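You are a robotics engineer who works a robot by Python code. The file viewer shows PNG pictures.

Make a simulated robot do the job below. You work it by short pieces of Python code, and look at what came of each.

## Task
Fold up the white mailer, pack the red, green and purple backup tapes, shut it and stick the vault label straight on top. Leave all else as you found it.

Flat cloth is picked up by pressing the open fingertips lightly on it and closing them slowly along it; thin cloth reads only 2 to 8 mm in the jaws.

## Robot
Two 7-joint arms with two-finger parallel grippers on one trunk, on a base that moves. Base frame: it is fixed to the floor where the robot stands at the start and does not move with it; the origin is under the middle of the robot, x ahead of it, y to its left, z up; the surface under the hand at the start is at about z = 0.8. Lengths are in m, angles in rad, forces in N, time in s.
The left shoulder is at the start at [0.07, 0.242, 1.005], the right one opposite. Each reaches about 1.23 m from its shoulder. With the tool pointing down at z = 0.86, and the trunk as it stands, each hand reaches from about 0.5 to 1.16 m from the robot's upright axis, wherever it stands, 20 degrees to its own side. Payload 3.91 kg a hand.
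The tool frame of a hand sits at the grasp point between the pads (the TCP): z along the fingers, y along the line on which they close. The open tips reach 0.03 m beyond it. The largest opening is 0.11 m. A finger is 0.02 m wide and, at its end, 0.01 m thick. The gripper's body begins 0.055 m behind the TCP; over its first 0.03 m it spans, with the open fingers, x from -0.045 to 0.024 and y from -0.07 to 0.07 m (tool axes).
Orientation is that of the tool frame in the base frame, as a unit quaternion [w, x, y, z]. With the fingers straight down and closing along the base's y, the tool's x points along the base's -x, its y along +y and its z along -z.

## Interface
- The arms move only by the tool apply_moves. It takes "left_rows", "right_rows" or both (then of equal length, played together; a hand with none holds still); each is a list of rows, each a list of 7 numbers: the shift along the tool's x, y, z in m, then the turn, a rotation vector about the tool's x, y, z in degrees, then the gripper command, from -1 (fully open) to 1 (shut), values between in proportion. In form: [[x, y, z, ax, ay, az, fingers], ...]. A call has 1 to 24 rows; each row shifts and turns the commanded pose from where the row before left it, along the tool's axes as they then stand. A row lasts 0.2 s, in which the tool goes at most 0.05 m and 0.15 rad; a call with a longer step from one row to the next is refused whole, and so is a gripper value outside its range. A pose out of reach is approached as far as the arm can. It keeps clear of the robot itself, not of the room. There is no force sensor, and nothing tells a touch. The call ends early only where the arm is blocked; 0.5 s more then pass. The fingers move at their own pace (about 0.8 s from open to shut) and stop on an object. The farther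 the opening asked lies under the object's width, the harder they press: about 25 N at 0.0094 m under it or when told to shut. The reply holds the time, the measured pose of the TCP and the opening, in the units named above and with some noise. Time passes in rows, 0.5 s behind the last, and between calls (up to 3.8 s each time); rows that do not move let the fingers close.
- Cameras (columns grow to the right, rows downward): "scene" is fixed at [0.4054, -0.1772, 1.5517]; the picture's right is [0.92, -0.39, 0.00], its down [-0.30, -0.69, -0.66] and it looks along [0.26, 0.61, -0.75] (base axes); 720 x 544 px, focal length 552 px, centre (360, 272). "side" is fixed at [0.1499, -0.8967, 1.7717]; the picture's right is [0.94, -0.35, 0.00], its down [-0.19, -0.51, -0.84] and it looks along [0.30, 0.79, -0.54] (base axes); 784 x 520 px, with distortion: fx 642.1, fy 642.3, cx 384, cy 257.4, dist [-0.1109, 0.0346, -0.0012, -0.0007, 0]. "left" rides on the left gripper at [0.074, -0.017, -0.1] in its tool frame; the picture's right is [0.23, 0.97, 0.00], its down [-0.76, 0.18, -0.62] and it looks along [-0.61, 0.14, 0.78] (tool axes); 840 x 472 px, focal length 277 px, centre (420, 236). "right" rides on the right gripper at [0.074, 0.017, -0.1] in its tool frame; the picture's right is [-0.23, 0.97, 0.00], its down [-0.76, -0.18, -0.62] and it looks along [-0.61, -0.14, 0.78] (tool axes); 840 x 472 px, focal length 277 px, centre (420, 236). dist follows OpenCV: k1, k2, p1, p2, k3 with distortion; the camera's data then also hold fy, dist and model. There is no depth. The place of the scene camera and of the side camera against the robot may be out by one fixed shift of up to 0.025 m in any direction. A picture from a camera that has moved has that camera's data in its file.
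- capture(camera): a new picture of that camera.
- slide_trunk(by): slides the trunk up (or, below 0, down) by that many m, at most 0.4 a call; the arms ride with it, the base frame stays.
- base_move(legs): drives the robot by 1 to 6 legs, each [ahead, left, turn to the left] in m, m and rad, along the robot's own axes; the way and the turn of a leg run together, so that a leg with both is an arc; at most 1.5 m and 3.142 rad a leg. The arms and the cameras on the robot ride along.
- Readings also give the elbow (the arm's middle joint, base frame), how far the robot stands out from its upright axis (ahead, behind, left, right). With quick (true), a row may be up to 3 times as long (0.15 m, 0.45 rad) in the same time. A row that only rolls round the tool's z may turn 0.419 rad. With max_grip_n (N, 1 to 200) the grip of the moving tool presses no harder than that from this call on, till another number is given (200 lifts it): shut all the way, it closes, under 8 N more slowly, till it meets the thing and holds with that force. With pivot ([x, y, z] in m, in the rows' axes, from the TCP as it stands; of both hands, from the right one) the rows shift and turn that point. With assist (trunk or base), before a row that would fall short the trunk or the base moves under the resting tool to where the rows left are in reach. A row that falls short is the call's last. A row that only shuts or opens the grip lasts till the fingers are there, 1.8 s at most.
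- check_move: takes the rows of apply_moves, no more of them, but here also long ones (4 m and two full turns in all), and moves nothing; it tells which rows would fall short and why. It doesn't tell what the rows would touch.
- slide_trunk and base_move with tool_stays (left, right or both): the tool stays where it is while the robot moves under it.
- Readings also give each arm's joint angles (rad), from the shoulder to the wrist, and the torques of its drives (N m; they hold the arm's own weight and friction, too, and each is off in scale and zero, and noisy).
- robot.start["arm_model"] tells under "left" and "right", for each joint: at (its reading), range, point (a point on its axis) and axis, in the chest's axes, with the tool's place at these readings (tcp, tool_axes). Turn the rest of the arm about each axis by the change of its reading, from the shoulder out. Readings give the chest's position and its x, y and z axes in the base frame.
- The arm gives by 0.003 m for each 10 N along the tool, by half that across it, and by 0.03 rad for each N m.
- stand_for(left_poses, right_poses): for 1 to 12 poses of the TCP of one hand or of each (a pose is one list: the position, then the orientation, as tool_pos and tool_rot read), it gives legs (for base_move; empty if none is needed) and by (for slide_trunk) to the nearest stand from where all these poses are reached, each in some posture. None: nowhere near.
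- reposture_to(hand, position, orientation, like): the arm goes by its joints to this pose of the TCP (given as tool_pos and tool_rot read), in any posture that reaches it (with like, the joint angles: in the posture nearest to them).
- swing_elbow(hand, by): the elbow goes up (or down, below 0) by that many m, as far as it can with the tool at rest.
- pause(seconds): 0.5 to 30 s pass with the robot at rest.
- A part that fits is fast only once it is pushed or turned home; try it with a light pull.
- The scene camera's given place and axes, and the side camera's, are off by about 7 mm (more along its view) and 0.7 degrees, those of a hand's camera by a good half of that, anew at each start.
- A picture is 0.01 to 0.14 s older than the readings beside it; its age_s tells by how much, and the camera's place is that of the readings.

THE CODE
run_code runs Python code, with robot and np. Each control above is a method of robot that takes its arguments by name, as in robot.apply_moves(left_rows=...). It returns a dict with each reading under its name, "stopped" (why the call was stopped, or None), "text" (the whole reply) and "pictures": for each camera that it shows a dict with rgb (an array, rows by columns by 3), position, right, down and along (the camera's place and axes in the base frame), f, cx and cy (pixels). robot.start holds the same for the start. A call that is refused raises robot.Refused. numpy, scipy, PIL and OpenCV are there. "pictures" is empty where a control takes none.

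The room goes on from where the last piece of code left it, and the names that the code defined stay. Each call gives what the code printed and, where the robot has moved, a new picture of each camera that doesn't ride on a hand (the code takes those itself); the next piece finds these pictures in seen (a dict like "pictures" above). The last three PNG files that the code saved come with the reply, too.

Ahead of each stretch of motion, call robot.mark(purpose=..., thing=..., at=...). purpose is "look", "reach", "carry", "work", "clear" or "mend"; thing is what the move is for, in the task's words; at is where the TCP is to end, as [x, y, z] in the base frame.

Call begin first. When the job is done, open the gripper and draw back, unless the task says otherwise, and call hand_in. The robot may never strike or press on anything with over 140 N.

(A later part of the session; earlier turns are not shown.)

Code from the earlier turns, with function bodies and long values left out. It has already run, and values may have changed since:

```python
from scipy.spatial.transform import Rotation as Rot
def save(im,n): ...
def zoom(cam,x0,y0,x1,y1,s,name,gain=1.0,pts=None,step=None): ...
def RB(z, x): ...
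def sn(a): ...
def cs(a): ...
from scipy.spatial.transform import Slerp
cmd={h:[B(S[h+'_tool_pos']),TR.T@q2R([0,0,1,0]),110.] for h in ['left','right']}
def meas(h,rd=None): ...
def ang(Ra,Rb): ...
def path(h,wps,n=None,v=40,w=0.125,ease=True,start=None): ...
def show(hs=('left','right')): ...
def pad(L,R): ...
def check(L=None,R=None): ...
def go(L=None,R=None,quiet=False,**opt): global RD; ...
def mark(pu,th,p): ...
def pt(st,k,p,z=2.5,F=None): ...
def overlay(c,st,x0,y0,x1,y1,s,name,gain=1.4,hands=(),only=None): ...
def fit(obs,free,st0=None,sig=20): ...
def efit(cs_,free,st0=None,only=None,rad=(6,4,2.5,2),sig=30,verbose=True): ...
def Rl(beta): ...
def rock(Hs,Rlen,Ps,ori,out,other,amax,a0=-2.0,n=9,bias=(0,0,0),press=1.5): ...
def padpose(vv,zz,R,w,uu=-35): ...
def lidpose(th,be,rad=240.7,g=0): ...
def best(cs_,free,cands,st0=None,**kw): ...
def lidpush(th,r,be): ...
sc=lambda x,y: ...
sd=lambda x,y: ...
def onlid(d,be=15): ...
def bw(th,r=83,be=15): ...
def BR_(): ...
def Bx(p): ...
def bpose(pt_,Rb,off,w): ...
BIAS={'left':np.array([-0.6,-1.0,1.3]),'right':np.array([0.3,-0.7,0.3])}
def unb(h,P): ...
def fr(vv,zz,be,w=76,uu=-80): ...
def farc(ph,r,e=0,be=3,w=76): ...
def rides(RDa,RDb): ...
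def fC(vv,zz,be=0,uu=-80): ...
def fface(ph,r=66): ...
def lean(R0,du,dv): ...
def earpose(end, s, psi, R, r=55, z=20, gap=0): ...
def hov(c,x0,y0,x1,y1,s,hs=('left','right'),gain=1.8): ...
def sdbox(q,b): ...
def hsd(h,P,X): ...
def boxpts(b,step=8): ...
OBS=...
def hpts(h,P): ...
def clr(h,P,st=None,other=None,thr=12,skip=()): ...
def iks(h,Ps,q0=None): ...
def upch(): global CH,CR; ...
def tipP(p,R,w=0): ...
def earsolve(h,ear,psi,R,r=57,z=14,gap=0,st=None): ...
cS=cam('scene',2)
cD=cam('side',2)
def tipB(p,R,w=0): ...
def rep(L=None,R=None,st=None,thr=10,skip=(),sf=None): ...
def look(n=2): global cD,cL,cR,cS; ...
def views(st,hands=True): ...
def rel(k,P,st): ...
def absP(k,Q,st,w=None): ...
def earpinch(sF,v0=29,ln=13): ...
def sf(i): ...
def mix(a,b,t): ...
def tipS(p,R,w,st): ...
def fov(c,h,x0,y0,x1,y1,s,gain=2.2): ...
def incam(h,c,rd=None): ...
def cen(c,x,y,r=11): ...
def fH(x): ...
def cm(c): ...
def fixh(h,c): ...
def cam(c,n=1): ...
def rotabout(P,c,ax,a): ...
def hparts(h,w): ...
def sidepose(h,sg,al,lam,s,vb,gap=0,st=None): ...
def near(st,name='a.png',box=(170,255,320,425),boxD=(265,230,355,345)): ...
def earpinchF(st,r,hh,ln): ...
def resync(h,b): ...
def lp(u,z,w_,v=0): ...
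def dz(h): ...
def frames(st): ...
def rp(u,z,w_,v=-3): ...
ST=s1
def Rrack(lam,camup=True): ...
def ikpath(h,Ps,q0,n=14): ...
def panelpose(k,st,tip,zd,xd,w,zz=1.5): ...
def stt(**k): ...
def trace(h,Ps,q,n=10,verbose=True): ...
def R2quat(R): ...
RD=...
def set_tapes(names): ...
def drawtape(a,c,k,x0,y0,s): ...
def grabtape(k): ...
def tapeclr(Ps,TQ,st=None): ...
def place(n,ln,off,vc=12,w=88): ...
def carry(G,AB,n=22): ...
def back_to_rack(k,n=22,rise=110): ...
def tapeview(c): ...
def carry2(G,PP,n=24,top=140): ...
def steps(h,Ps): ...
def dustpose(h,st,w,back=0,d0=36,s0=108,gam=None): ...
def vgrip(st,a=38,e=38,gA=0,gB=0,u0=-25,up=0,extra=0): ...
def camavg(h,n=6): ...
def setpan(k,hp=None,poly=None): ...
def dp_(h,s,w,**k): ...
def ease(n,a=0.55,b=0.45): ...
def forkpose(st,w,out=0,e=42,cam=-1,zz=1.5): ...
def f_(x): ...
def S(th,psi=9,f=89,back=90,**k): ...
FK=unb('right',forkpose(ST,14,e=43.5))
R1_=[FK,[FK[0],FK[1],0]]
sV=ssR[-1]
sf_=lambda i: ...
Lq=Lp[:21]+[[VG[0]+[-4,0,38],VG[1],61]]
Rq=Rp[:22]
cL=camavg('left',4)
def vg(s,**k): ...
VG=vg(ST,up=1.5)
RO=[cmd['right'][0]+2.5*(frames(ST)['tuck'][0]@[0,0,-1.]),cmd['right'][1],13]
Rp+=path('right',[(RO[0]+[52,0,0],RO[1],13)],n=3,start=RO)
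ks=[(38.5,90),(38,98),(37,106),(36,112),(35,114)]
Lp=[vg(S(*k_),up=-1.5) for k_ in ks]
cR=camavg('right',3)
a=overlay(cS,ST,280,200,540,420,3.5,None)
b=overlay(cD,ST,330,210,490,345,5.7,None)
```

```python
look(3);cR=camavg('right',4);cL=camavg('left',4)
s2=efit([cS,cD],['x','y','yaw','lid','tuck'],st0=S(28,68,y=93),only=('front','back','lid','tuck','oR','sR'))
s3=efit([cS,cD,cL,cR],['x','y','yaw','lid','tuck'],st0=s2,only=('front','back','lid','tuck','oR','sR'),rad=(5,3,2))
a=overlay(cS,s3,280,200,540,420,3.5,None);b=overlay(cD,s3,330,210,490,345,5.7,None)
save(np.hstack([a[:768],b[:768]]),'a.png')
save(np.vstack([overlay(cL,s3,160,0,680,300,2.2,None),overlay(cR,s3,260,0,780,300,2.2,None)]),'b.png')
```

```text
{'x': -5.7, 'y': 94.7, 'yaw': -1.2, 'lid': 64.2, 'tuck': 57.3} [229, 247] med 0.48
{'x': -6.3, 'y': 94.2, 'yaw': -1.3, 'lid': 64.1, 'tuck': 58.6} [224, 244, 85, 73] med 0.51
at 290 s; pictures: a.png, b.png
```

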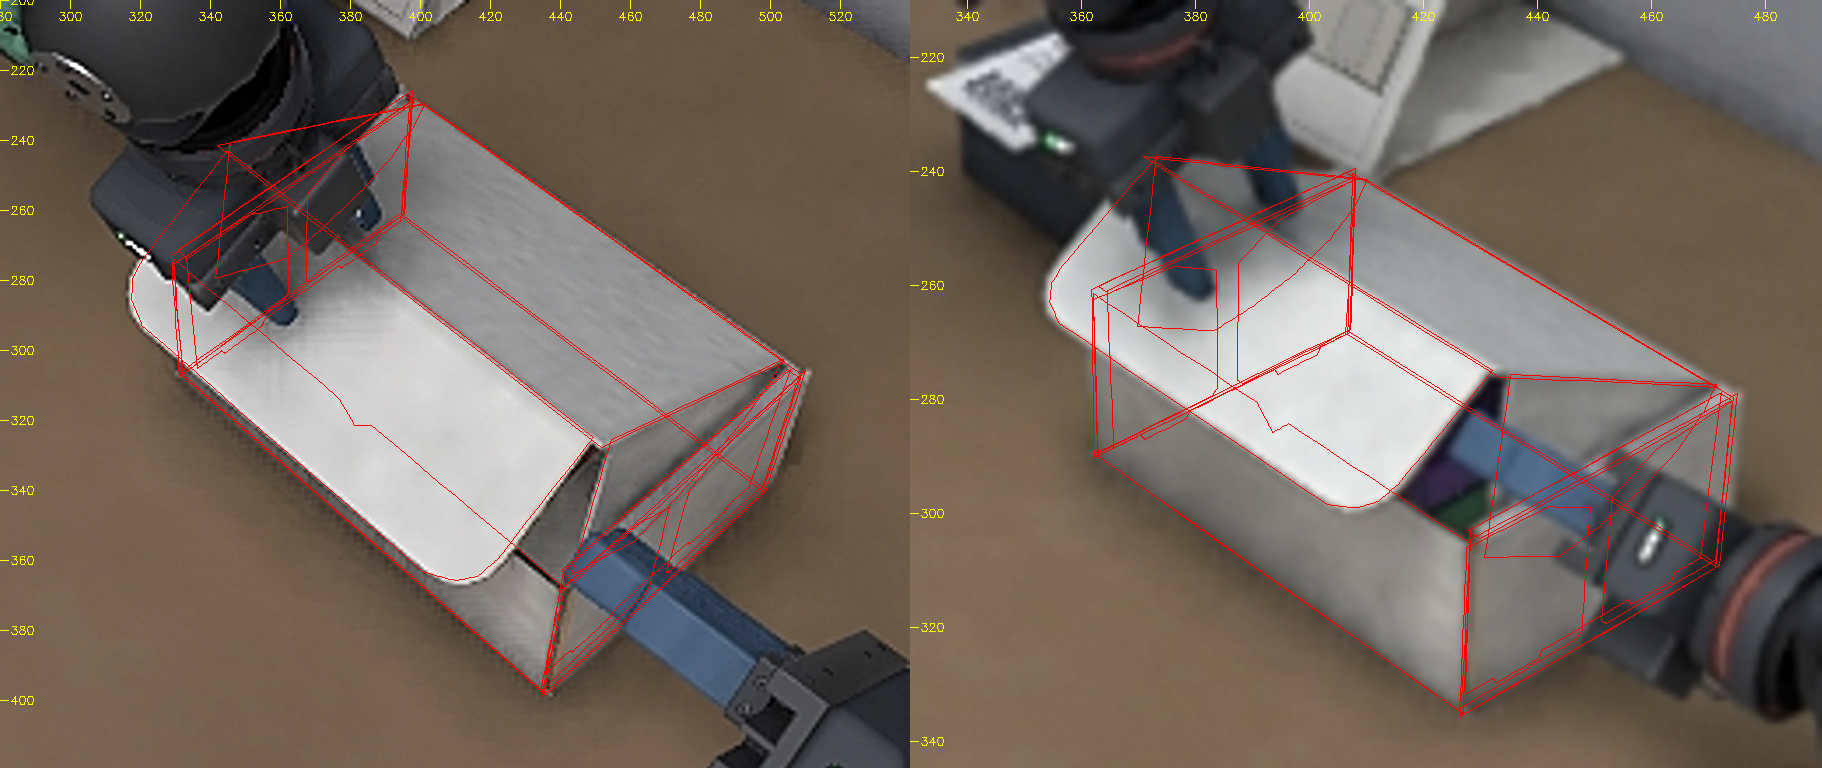

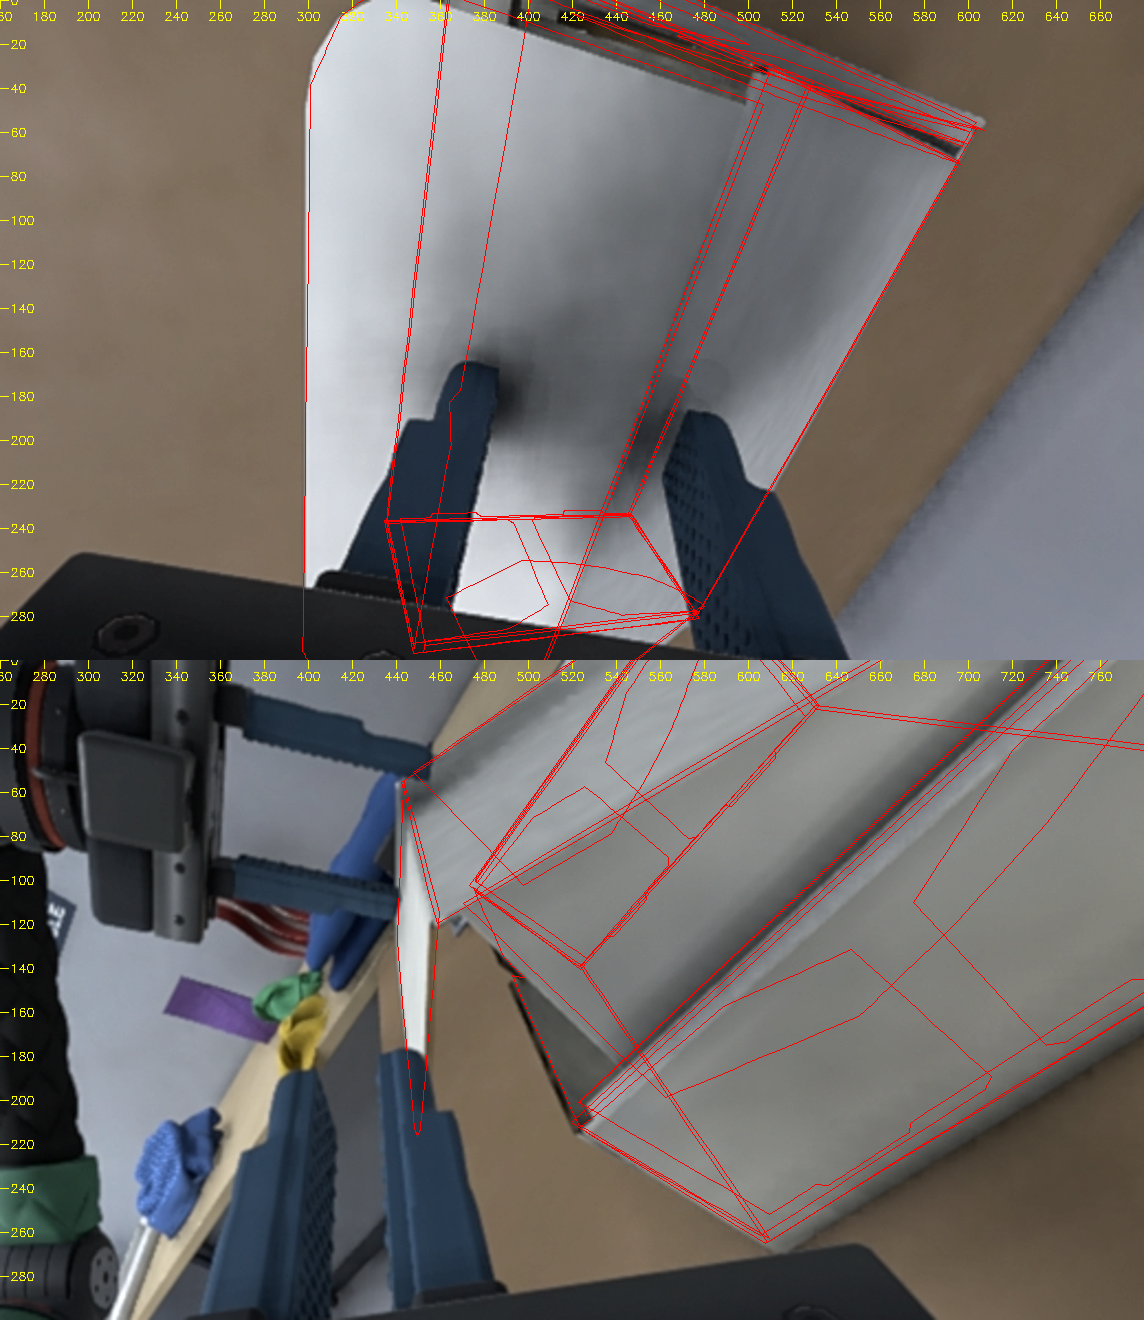

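```python
ST.update(x=-6.5,y=94.3,yaw=-1.25,lid=64.1,tuck=58.3,back=90,dR=89,dL=89)
OBS['stack']=boxpts((ST['x']-51,ST['x']+51,ST['y']-42,ST['y']+67,3,68),6)
BIAS['right']=np.array([-0.4,-0.2,-0.3]);BIAS['left']=np.array([1.7,1.0,-1.0])
def vg(s,a=55,e=55,u0=-25,**k):
    P_=unb('left',vgrip(s,a=a,e=e,u0=u0,**k));P_[2]-=1.5;return P_
F0=unb('right',forkpose(ST,24,out=44,e=45));F1=unb('right',forkpose(ST,22,e=45))
Rp=path('right',[F0,F1],n=5)+[[F1[0],F1[1],0]];n0=len(Rp)
ssR=[S(25.9+(42-25.9)*t,58.3+(92-58.3)*t) for t in ease(7)];sV=ssR[-1]
Rp+=[unb('right',forkpose(s,0,e=45)) for s in ssR]
P0_=cmd['left'];VG=vg(sV,up=-1.0)
Lp=[P0_]*n0+path('left',[(P0_[0]+[5,-4,42],None,55),vg(sV,up=26),VG],n=9)
Lp,Rp=pad(Lp,Rp);sf_=lambda i:(ST if i<n0 else ssR[min(i-n0,len(ssR)-1)])
print(*steps('left',Lp),sep='\n');rep(Lp,Rp,sf=sf_,thr=15)
def anchor(up=0,gap=0.8,w=70,u0=-20):
    R_=RB((0,-sn(12),-cs(12)),(0,1,0));return unb('right',tipB((u0,79+gap+10*cs(12)+up*0.21,60+up),R_,w))
for th,psi in ((42,92),(38,105),(36,113),(29,113),(23,110)):
    s=S(th,psi);P_=vg(s);print(th,psi,round(P_[2]),clr('left',P_,s,other=anchor(),thr=25),'|',clr('right',anchor(),s,thr=20))
trace('right',[Rp[-1],anchor(90),anchor()],np.array(RD['right_joint angles']),n=20);
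```

```text
[ 0.  0.  0.  0.  0.  0. 16. 23.  4.  9. 13. 13.  8. 16. 12.]
[0.    0.    0.    0.    0.    0.    0.    0.    0.037 0.067 0.067 0.067 0.067 0.012 0.   ]
0 L [-44.  30. 148.] w42 ['lid/tip+ 2.8', 'tuck/tip- -0.3'] | R [129.  -3. 148.] w15 []
1 L [-44.  30. 148.] w42 ['lid/tip+ 2.8', 'tuck/tip- -0.3'] | R [126.  -3. 137.] w20 []
2 L [-44.  30. 148.] w42 ['lid/tip+ 2.8', 'tuck/tip- -0.3'] | R [119.  -3. 133.] w24 []
3 L [-44.  30. 148.] w42 ['lid/tip+ 2.8', 'tuck/tip- -0.3'] | R [ 93.  -2. 133.] w23 ['tuck/tip+ 9.6']
4 L [-44.  30. 148.] w42 ['lid/tip+ 2.8', 'tuck/tip- -0.3'] | R [ 75.  -2. 133.] w22 ['tuck/tip+ 9.4']
5 L [-44.  30. 148.] w42 ['lid/tip+ 2.8', 'tuck/tip- -0.3'] | R [ 75.  -2. 133.] w0 ['tuck/tip+ -1.6']
6 L [-42.  28. 164.] w46 ['lid/tip+ 13.6', 'tuck/tip- 13.1'] | R [ 75.   1. 136.] w0 ['tuck/tip+ -1.6']
7 L [-40.  26. 187.] w52 [] | R [ 75.   5. 140.] w0 ['tuck/tip+ -1.6']
8 L [-38.  27. 190.] w58 [] | R [ 75.  10. 144.] w0 ['tuck/tip+ -1.6', 'dR/fin+ 14.6']
9 L [-36.  34. 189.] w62 [] | R [ 75.  16. 148.] w0 ['tuck/tip+ -1.6', 'dR/fin+ 11.0']
10 L [-35.  45. 187.] w67 [] | R [ 75.  22. 152.] w0 ['tuck/tip+ -1.6', 'dR/fin+ 7.4']
11 L [-34.  55. 184.] w72 [] | R [ 75.  28. 156.] w0 ['tuck/tip+ -1.5', 'dR/fin+ 4.0']
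12 L [-34.  61. 181.] w76 [] | R [ 76.  31. 158.] w0 ['tuck/tip+ -1.5', 'dR/fin+ 2.6']
13 L [-34.  63. 165.] w77 ['lid/tip+ 7.8', 'tuck/tip- 8.3'] | R [ 76.  31. 158.] w0 ['tuck/tip+ -1.5', 'dR/fin+ 2.6']
14 L [-34.  63. 153.] w77 ['lid/tip+ -0.4', 'tuck/tip- 0.5'] | R [ 76.  31. 158.] w0 ['tuck/tip+ -1.5', 'dR/fin+ 2.6']
42 92 77 ['lid/tip+ 0.6', 'tuck/tip- 0.9'] | ['back/tip+ 1.2', 'lid/tip+ 7.1', 'stack/tip+ 12.5']
38 105 68 ['lid/tip+ 0.6', 'tuck/tip- 0.8'] | ['back/tip+ 1.2', 'lid/tip+ 7.1', 'stack/tip+ 12.5']
36 113 62 ['lid/tip+ 0.6', 'tuck/tip- 0.6'] | ['back/tip+ 1.2', 'lid/tip- 7.1', 'stack/tip+ 12.5']
29 113 62 ['front/tip- 17.6', 'lid/tip+ 0.7', 'tuck/tip- 0.5'] | ['back/tip+ 1.2', 'lid/tip- 7.1', 'stack/tip+ 12.5']
23 110 64 ['front/tip- 4.5', 'lid/tip+ 0.8', 'tuck/tip- 0.5'] | ['back/tip+ 1.2', 'lid/tip- 7.1', 'stack/tip+ 12.5']
   [ 76.  31. 158.] [ 1.1   0.92 -1.04  1.87 -0.48  0.73 -0.54] e 0.0000 m 0.64 [ 638. -325.   57.]
   [-24. 203. 150.] [ 1.91  0.19 -1.9   1.02 -1.01  1.68  0.79] e 0.0000 m 0.32 [ 297. -136.  369.]
   [-24. 184.  60.] [ 1.84  0.24 -1.91  1.14 -1.06  1.58  0.85] e 0.0000 m 0.43 [ 322. -129.  329.]
at 290 s; pictures: none, as the robot has not moved
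```

```python
Rp=path('right',[F0,F1],n=5)+[[F1[0],F1[1],0]];n0=len(Rp)
ssR=[S(25.9+(42-25.9)*t,58.3+(88-58.3)*t) for t in ease(7)];sV=ssR[-1]
Rp+=[unb('right',forkpose(s,0,e=45)) for s in ssR]
P0_=cmd['left'];VG=vg(sV,up=-2.5)
Lp=[P0_]*n0+path('left',[(P0_[0]+[5,-4,42],None,55),vg(sV,up=26),VG],n=9)
mark('mend','white mailer',Rp[-1][0]);go(Lp,Rp)
ST.update(sV)
look(2);cR=camavg('right',3);cL=camavg('left',3)
s3=efit([cS,cD,cL,cR],['x','y','yaw','lid','tuck'],only=('front','back','lid','tuck','oR','sR'),rad=(5,3,2))
a=overlay(cS,ST,280,180,540,420,3.5,None);b=overlay(cD,ST,330,195,490,345,5.6,None)
save(np.hstack([a[:838],b[:838]]),'a.png')
save(np.vstack([overlay(cL,ST,160,0,680,300,2.2,None),overlay(cR,ST,200,0,720,300,2.2,None)]),'b.png')
for h,c in (('left',cL),('right',cR)): print(h,(c['tool'][0]-cmd[h][0]).round(2))
```

```text
t 293.9
left at [-33.2  61.5 183.7] err [0.69 0.54 0.62] rot err [-0.47  0.24 -0.1 ] w 80.4 q [ 2.11  0.45 -1.96  1.68  2.01 -1.39 -0.49] elbow [-459. -211.  448.]
right at [105.1  26.5 158.4] err [-0.33 -1.02 -1.23] rot err [ 0.22 -0.15 -0.02] w 2.0 q [ 1.13  0.94 -1.06  1.9  -0.47  0.7  -0.48] elbow [ 641. -329.   68.]
{'x': -5.9, 'y': 95.7, 'yaw': -0.7, 'lid': 49.1, 'tuck': 83.4} [227, 276, 87, 44] med 0.55
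left [ 2.02 -0.56 -1.11]
right [-0.3  -0.46 -1.87]
at 294 s; pictures: scene, side, a.png, b.png
```

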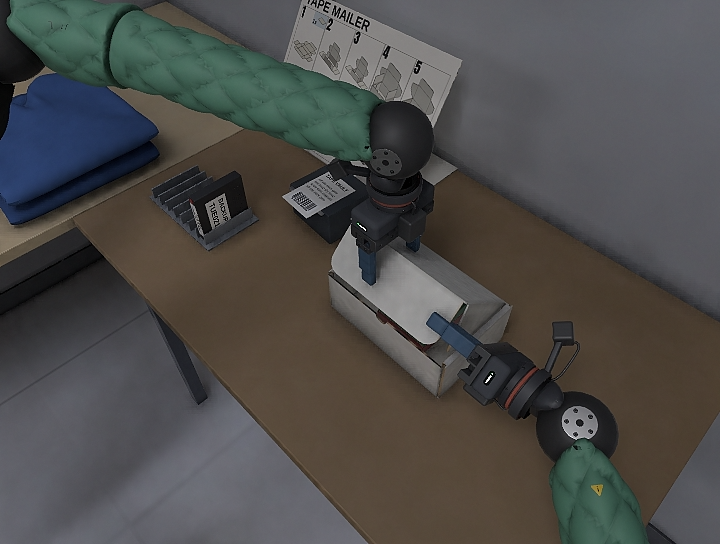

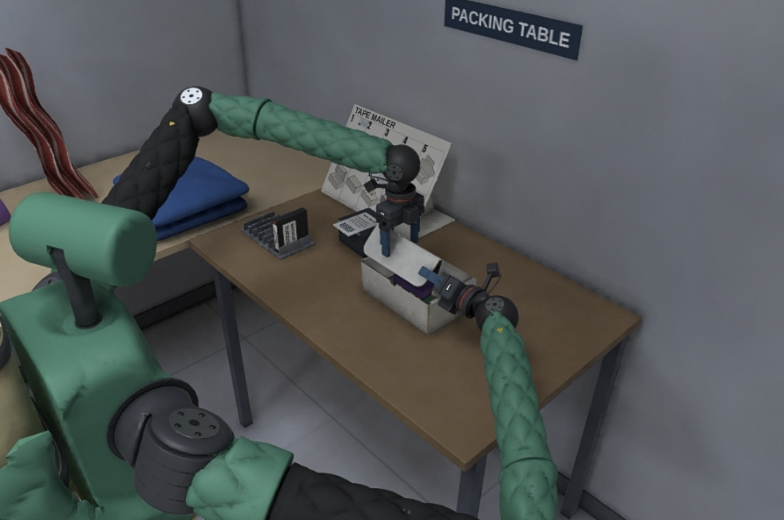

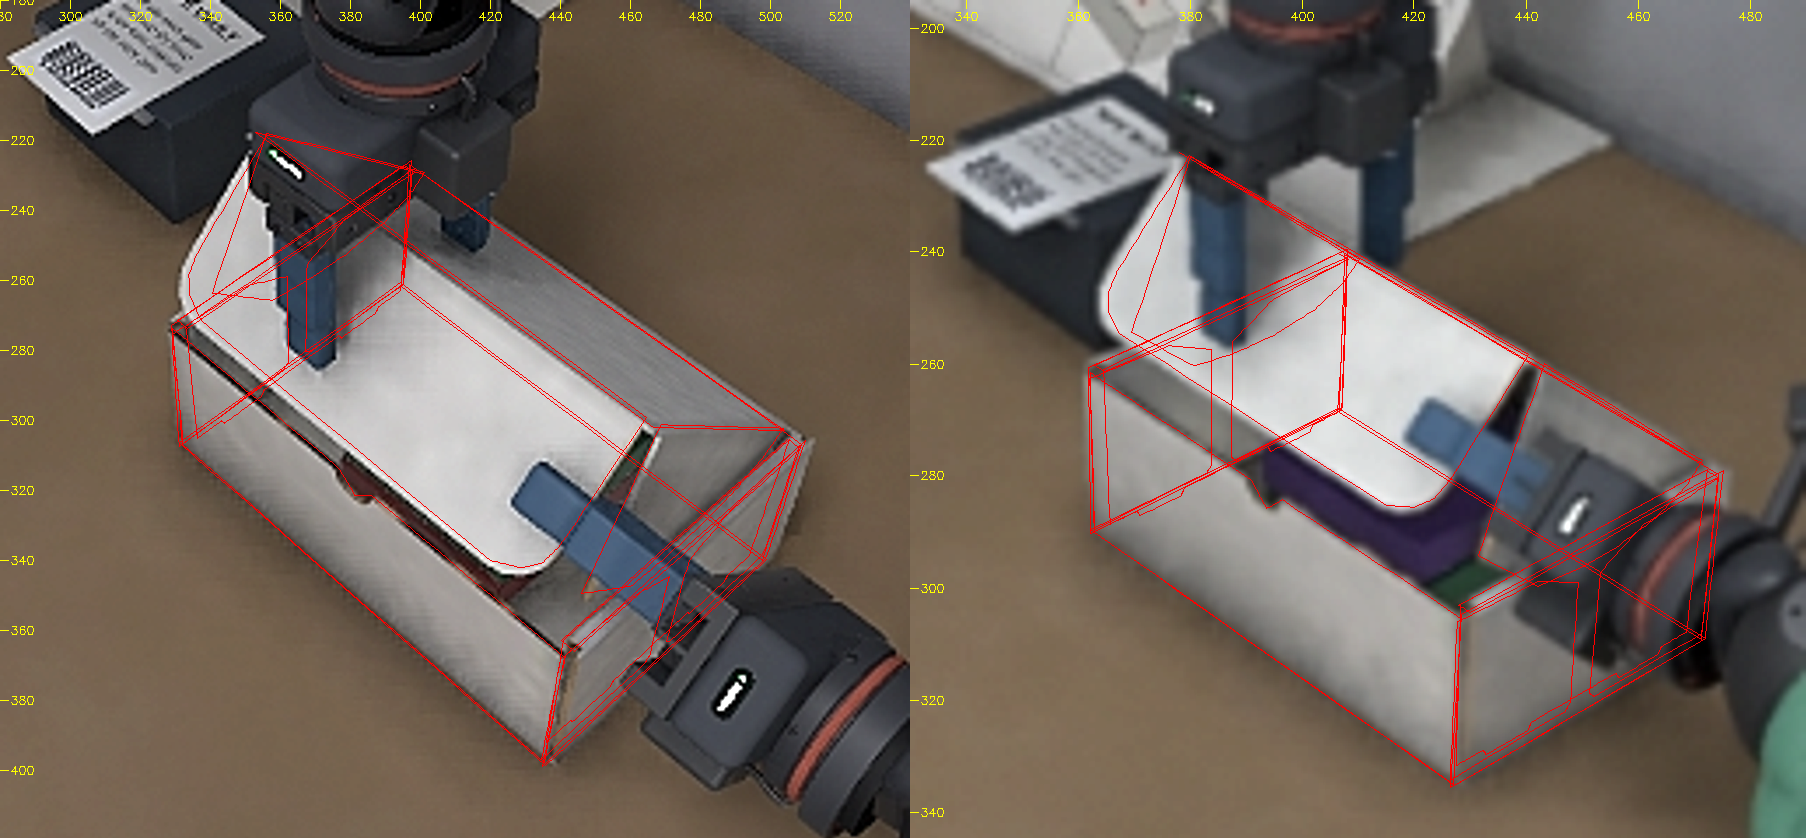

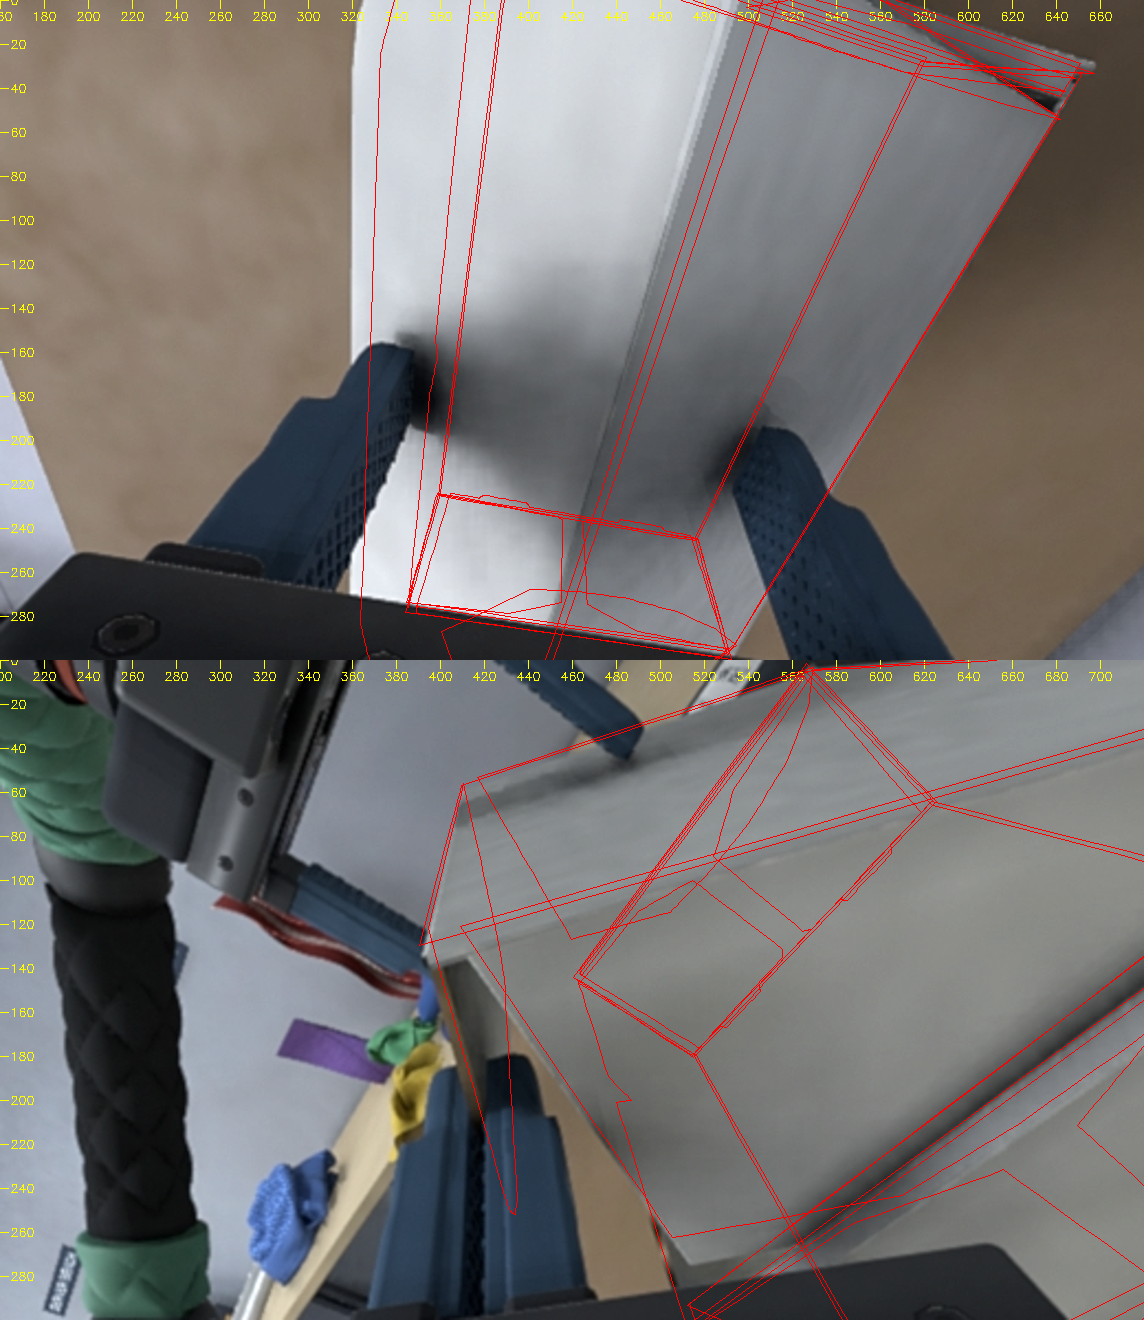

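```python
ST.update(x=-6.3,y=95.3,yaw=-0.9,lid=49,tuck=85)
RO=[cmd['right'][0]+3*(frames(ST)['tuck'][0]@[0,0,-1.]),cmd['right'][1],12]
AH=anchor(up=52,gap=4)
S_=Slerp([0,1],Rot.from_matrix([RO[1],AH[1]]));print(np.degrees(ang(RO[1],AH[1])))
Rp=[RO]+path('right',[(RO[0]+[44,0,0],RO[1],12),(np.array([160,105,175.]),S_(0.35).as_matrix(),30),(np.array([85,190,180.]),S_(0.75).as_matrix(),55),AH],n=16,start=RO,w=0.135,v=35)
print(*steps('right',Rp),sep='\n');rep(None,Rp,thr=20)
r=check(None,Rp)
mark('mend','white mailer',AH[0]);go(None,Rp)
look(2);cR=camavg('right',4);cL=camavg('left',3)
s3=efit([cS,cD,cL,cR],['x','y','yaw','lid','tuck'],only=('front','back','lid','tuck','oR','sR'),rad=(5,3,2))
a=overlay(cS,ST,280,180,540,420,3.5,None);b=overlay(cD,ST,330,195,490,345,5.6,None)
save(np.hstack([a[:838],b[:838]]),'a.png')
save(np.vstack([overlay(cL,ST,160,0,680,300,2.2,None),overlay(cR,ST,160,0,680,300,2.2,None)]),'b.png')
for h,c in (('left',cL),('right',cR)): print(h,(c['tool'][0]-cmd[h][0]).round(2))
```

```text
103.50231479019081
[ 3. 24. 21. 10. 18. 22. 21. 17. 19. 22. 24. 24. 22. 25. 34. 40. 19.]
[0.    0.    0.034 0.132 0.132 0.132 0.132 0.132 0.132 0.132 0.132 0.132 0.132 0.132 0.132 0.132 0.059]
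0 R [ 75.  26. 162.] w12 ['tuck/tip+ 1.3', 'dR/fin+ 3.5']
1 R [ 99.  26. 162.] w12 ['tuck/tip+ 1.7', 'dR/tip+ 6.6']
2 R [121.  27. 161.] w13 ['dR/tip+ 18.0']
3 R [125.  37. 159.] w17 []
4 R [129.  55. 159.] w20 ['lid/tip- 19.6']
5 R [131.  77. 160.] w24 ['lid/tip- 15.7', 'dR/tip- 18.1']
6 R [134.  98. 160.] w28 ['lid/tip- 17.0', 'dR/tip- 19.5']
7 R [135. 116. 158.] w32 ['lid/tip- 18.5']
8 R [130. 133. 157.] w37 []
9 R [121. 151. 156.] w41 []
10 R [107. 167. 154.] w46 []
11 R [ 91. 180. 153.] w50 []
12 R [ 74. 189. 152.] w55 []
13 R [ 53. 194. 147.] w59 []
14 R [ 25. 198. 135.] w64 []
15 R [ -8. 200. 119.] w68 []
16 R [-24. 200. 112.] w70 []
every row is in reach
t 298.7
left at [-34.3  62.8 181.4] err [-0.42  1.83 -1.68] rot err [-0.25  0.11  0.15] w 80.3 q [ 2.11  0.45 -1.96  1.68  2.01 -1.39 -0.48] elbow [-459. -211.  448.]
right at [-24.1 204.8 143.2] err [ 0.03 -0.95  1.56] rot err [ 0.29 -0.29 -0.58] w 70.0 q [ 1.86  0.23 -1.83  1.1  -1.09  1.67  0.85] elbow [ 321. -135.  345.]
{'x': -4.5, 'y': 98.0, 'yaw': -2.0, 'lid': 50.4, 'tuck': 81.5} [234, 151, 74, 45] med 0.63
left [ 0.45  0.2  -1.02]
right [ 0.9  -1.    0.92]
at 299 s; pictures: scene, side, a.png, b.png
```

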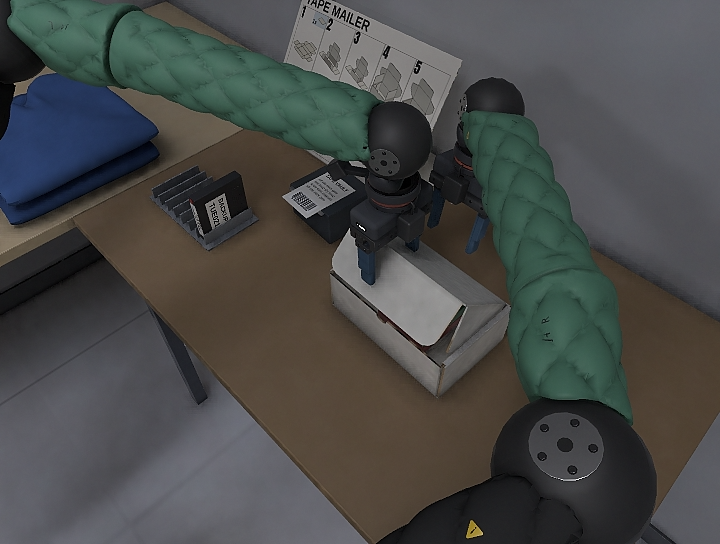

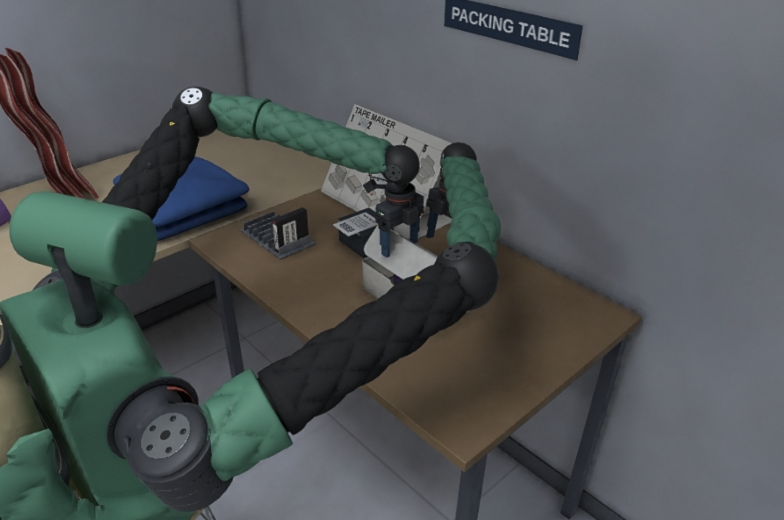

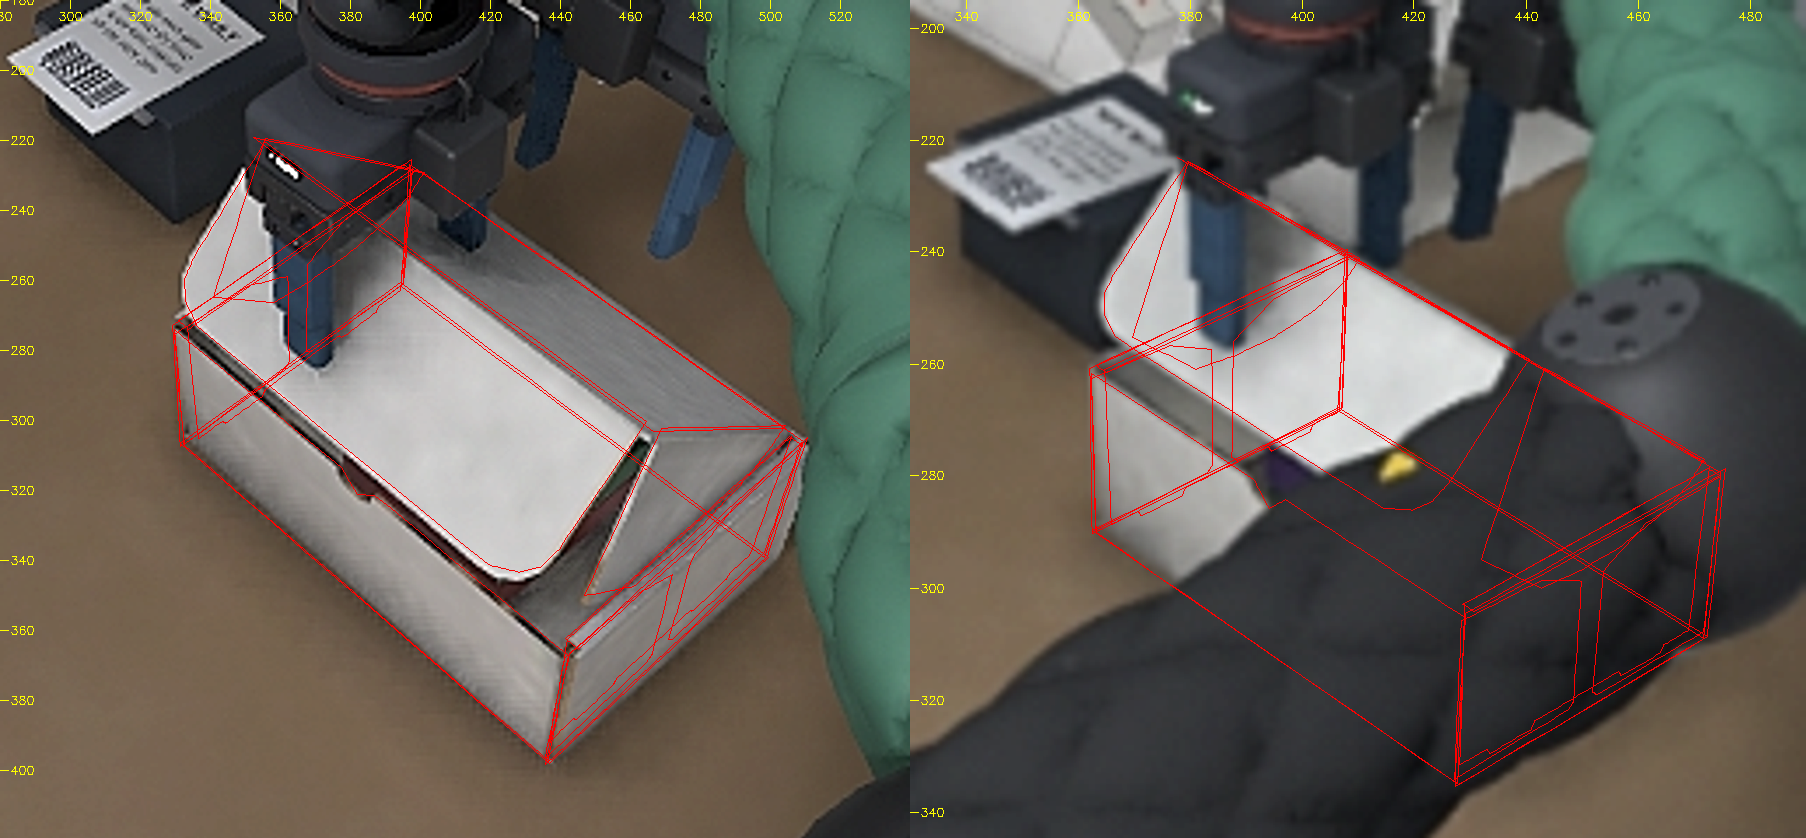

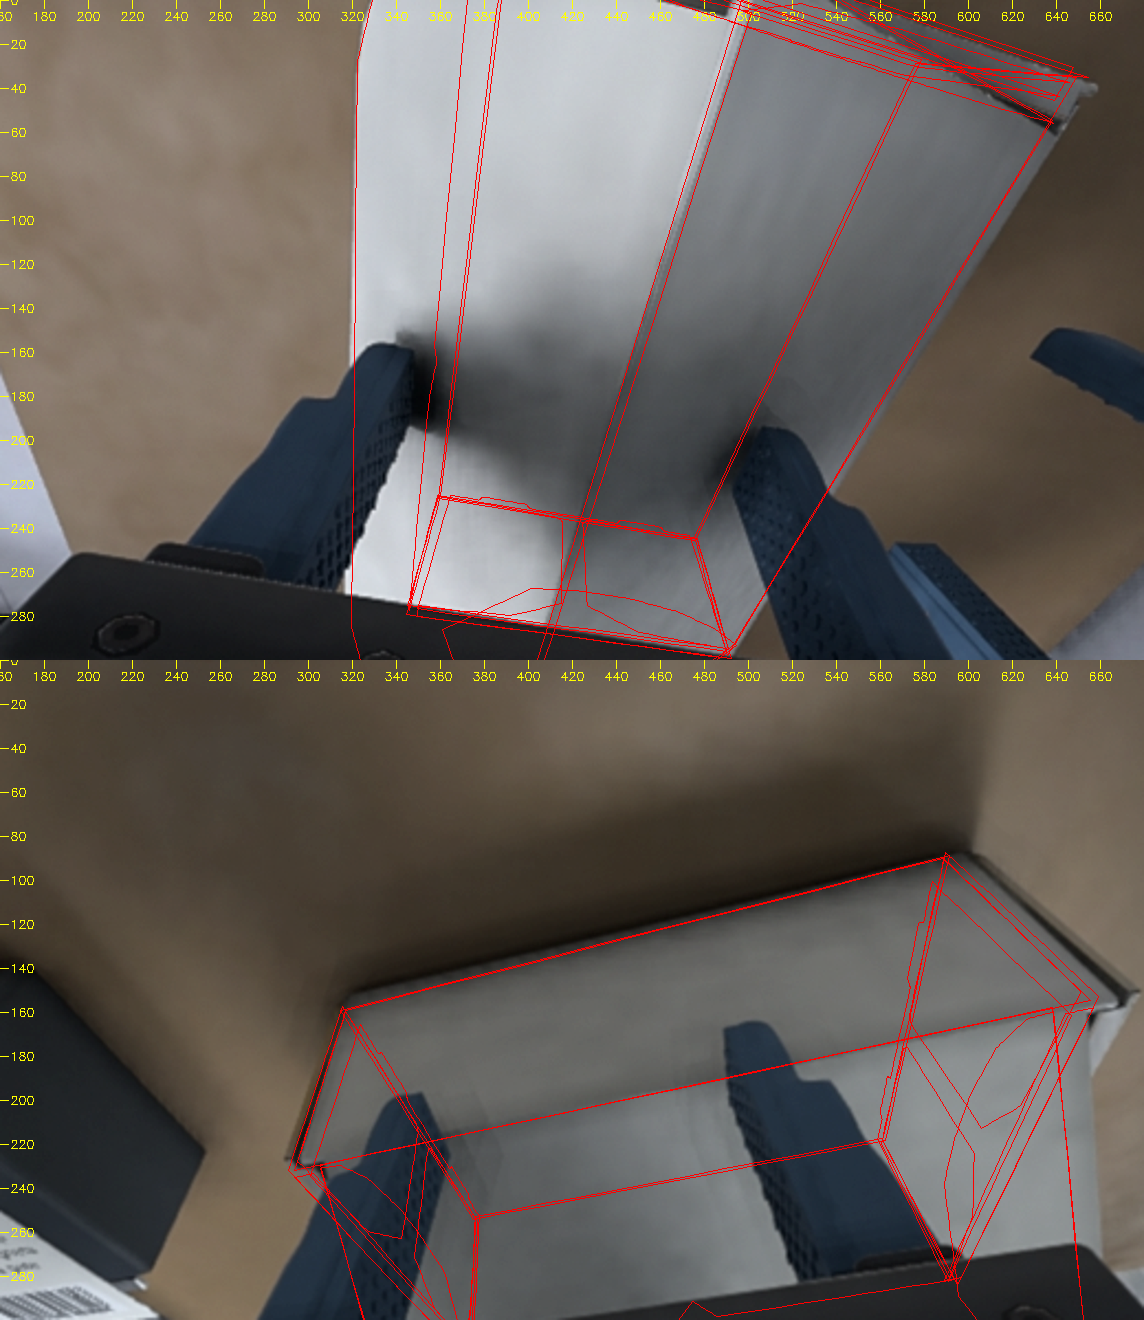

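```python
ST.update(x=-4.8,y=97.5,yaw=-1.7,lid=50.2,tuck=82.3)
BIAS['right']=np.array([0.5,-1.0,1.0]);BIAS['left']=np.array([0.8,0.2,-1.0])
def fingerB(st):
    p,R=cL['tool'];w=meas('left')[2];R_,t_=frames(st)['tuck'];R2,t2=frames(st)['lid']
    Bq=p+27.5*R[:,2]-(w/2+0.5)*R[:,1];A=p+27.5*R[:,2]+(w/2+0.5)*R[:,1]
    b=R_.T@(Bq-t_);a=R2.T@(A-t2);return (b[1]-317,-b[2]),(317-a[1],-a[2])
print(fingerB(ST))
AN=anchor(gap=-0.5,u0=-19)
Rp=path('right',[anchor(up=8,gap=2,u0=-19),AN],n=4)
e_=float(fingerB(ST)[0][0]);a_=float(fingerB(ST)[1][0])
ks=[(39.7,87),(39.5,94),(39,101),(38,108),(37,114),(36.5,116)]
Lq=[vg(S(*k_),a=a_,e=e_,gA=1.5,u0=-27,up=-3.0) for k_ in ks]
print(*steps('left',Lq),[round(P_[2]) for P_ in Lq])
Lp=[cmd['left']]*4+Lq
mark('work','white mailer',Lp[-1][0]);go(Lp,Rp)
look(2);cR=camavg('right',3);cL=camavg('left',3)
s3=efit([cS,cL],['x','y','yaw','lid','tuck'],st0=S(36.5,113),only=('front','back','lid','tuck','oR','sR','dR'),rad=(6,4,3,2))
print(fingerB(s3))
a=overlay(cS,s3,300,200,530,410,4,None);b=zoom(cS,300,200,530,410,4,None,1.4)
save(np.hstack([a,b]),'a.png')
save(np.vstack([overlay(cL,s3,160,0,680,300,2.2,None),overlay(cR,s3,160,0,760,300,1.907,None)[:,:1144]]),'b.png')
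```

```text
((np.float64(52.47596398052258), np.float64(0.48591168918084504)), (np.float64(51.91402766689896), np.float64(0.6007368655943242)))
[2. 3. 3. 4. 3. 1.] [0.051 0.065 0.07  0.079 0.071 0.026] [77, 73, 68, 64, 59, 58]
t 301.4
left at [-35.2  61.4 165.1] err [-1.52 -0.24 -1.54] rot err [-0.33  0.29 -0.04] w 58.2 q [ 2.18  0.47 -2.04  1.87  1.65 -1.16 -0.26] elbow [-476. -230.  472.]
right at [-22.2 194.4  88.2] err [-0.7   0.83 -0.14] rot err [ 0.09 -0.21 -0.49] w 70.0 q [ 1.82  0.26 -1.86  1.17 -1.11  1.6   0.89] elbow [ 331. -134.  327.]
{'x': -4.1, 'y': 100.8, 'yaw': -1.9, 'lid': 57.2, 'tuck': 112.6} [234, 93] med 0.67
((np.float64(45.81691941630834), np.float64(1.6143232623937926)), (np.float64(48.55110187904694), np.float64(3.5879601730935926)))
at 301 s; pictures: scene, side, a.png, b.png
```

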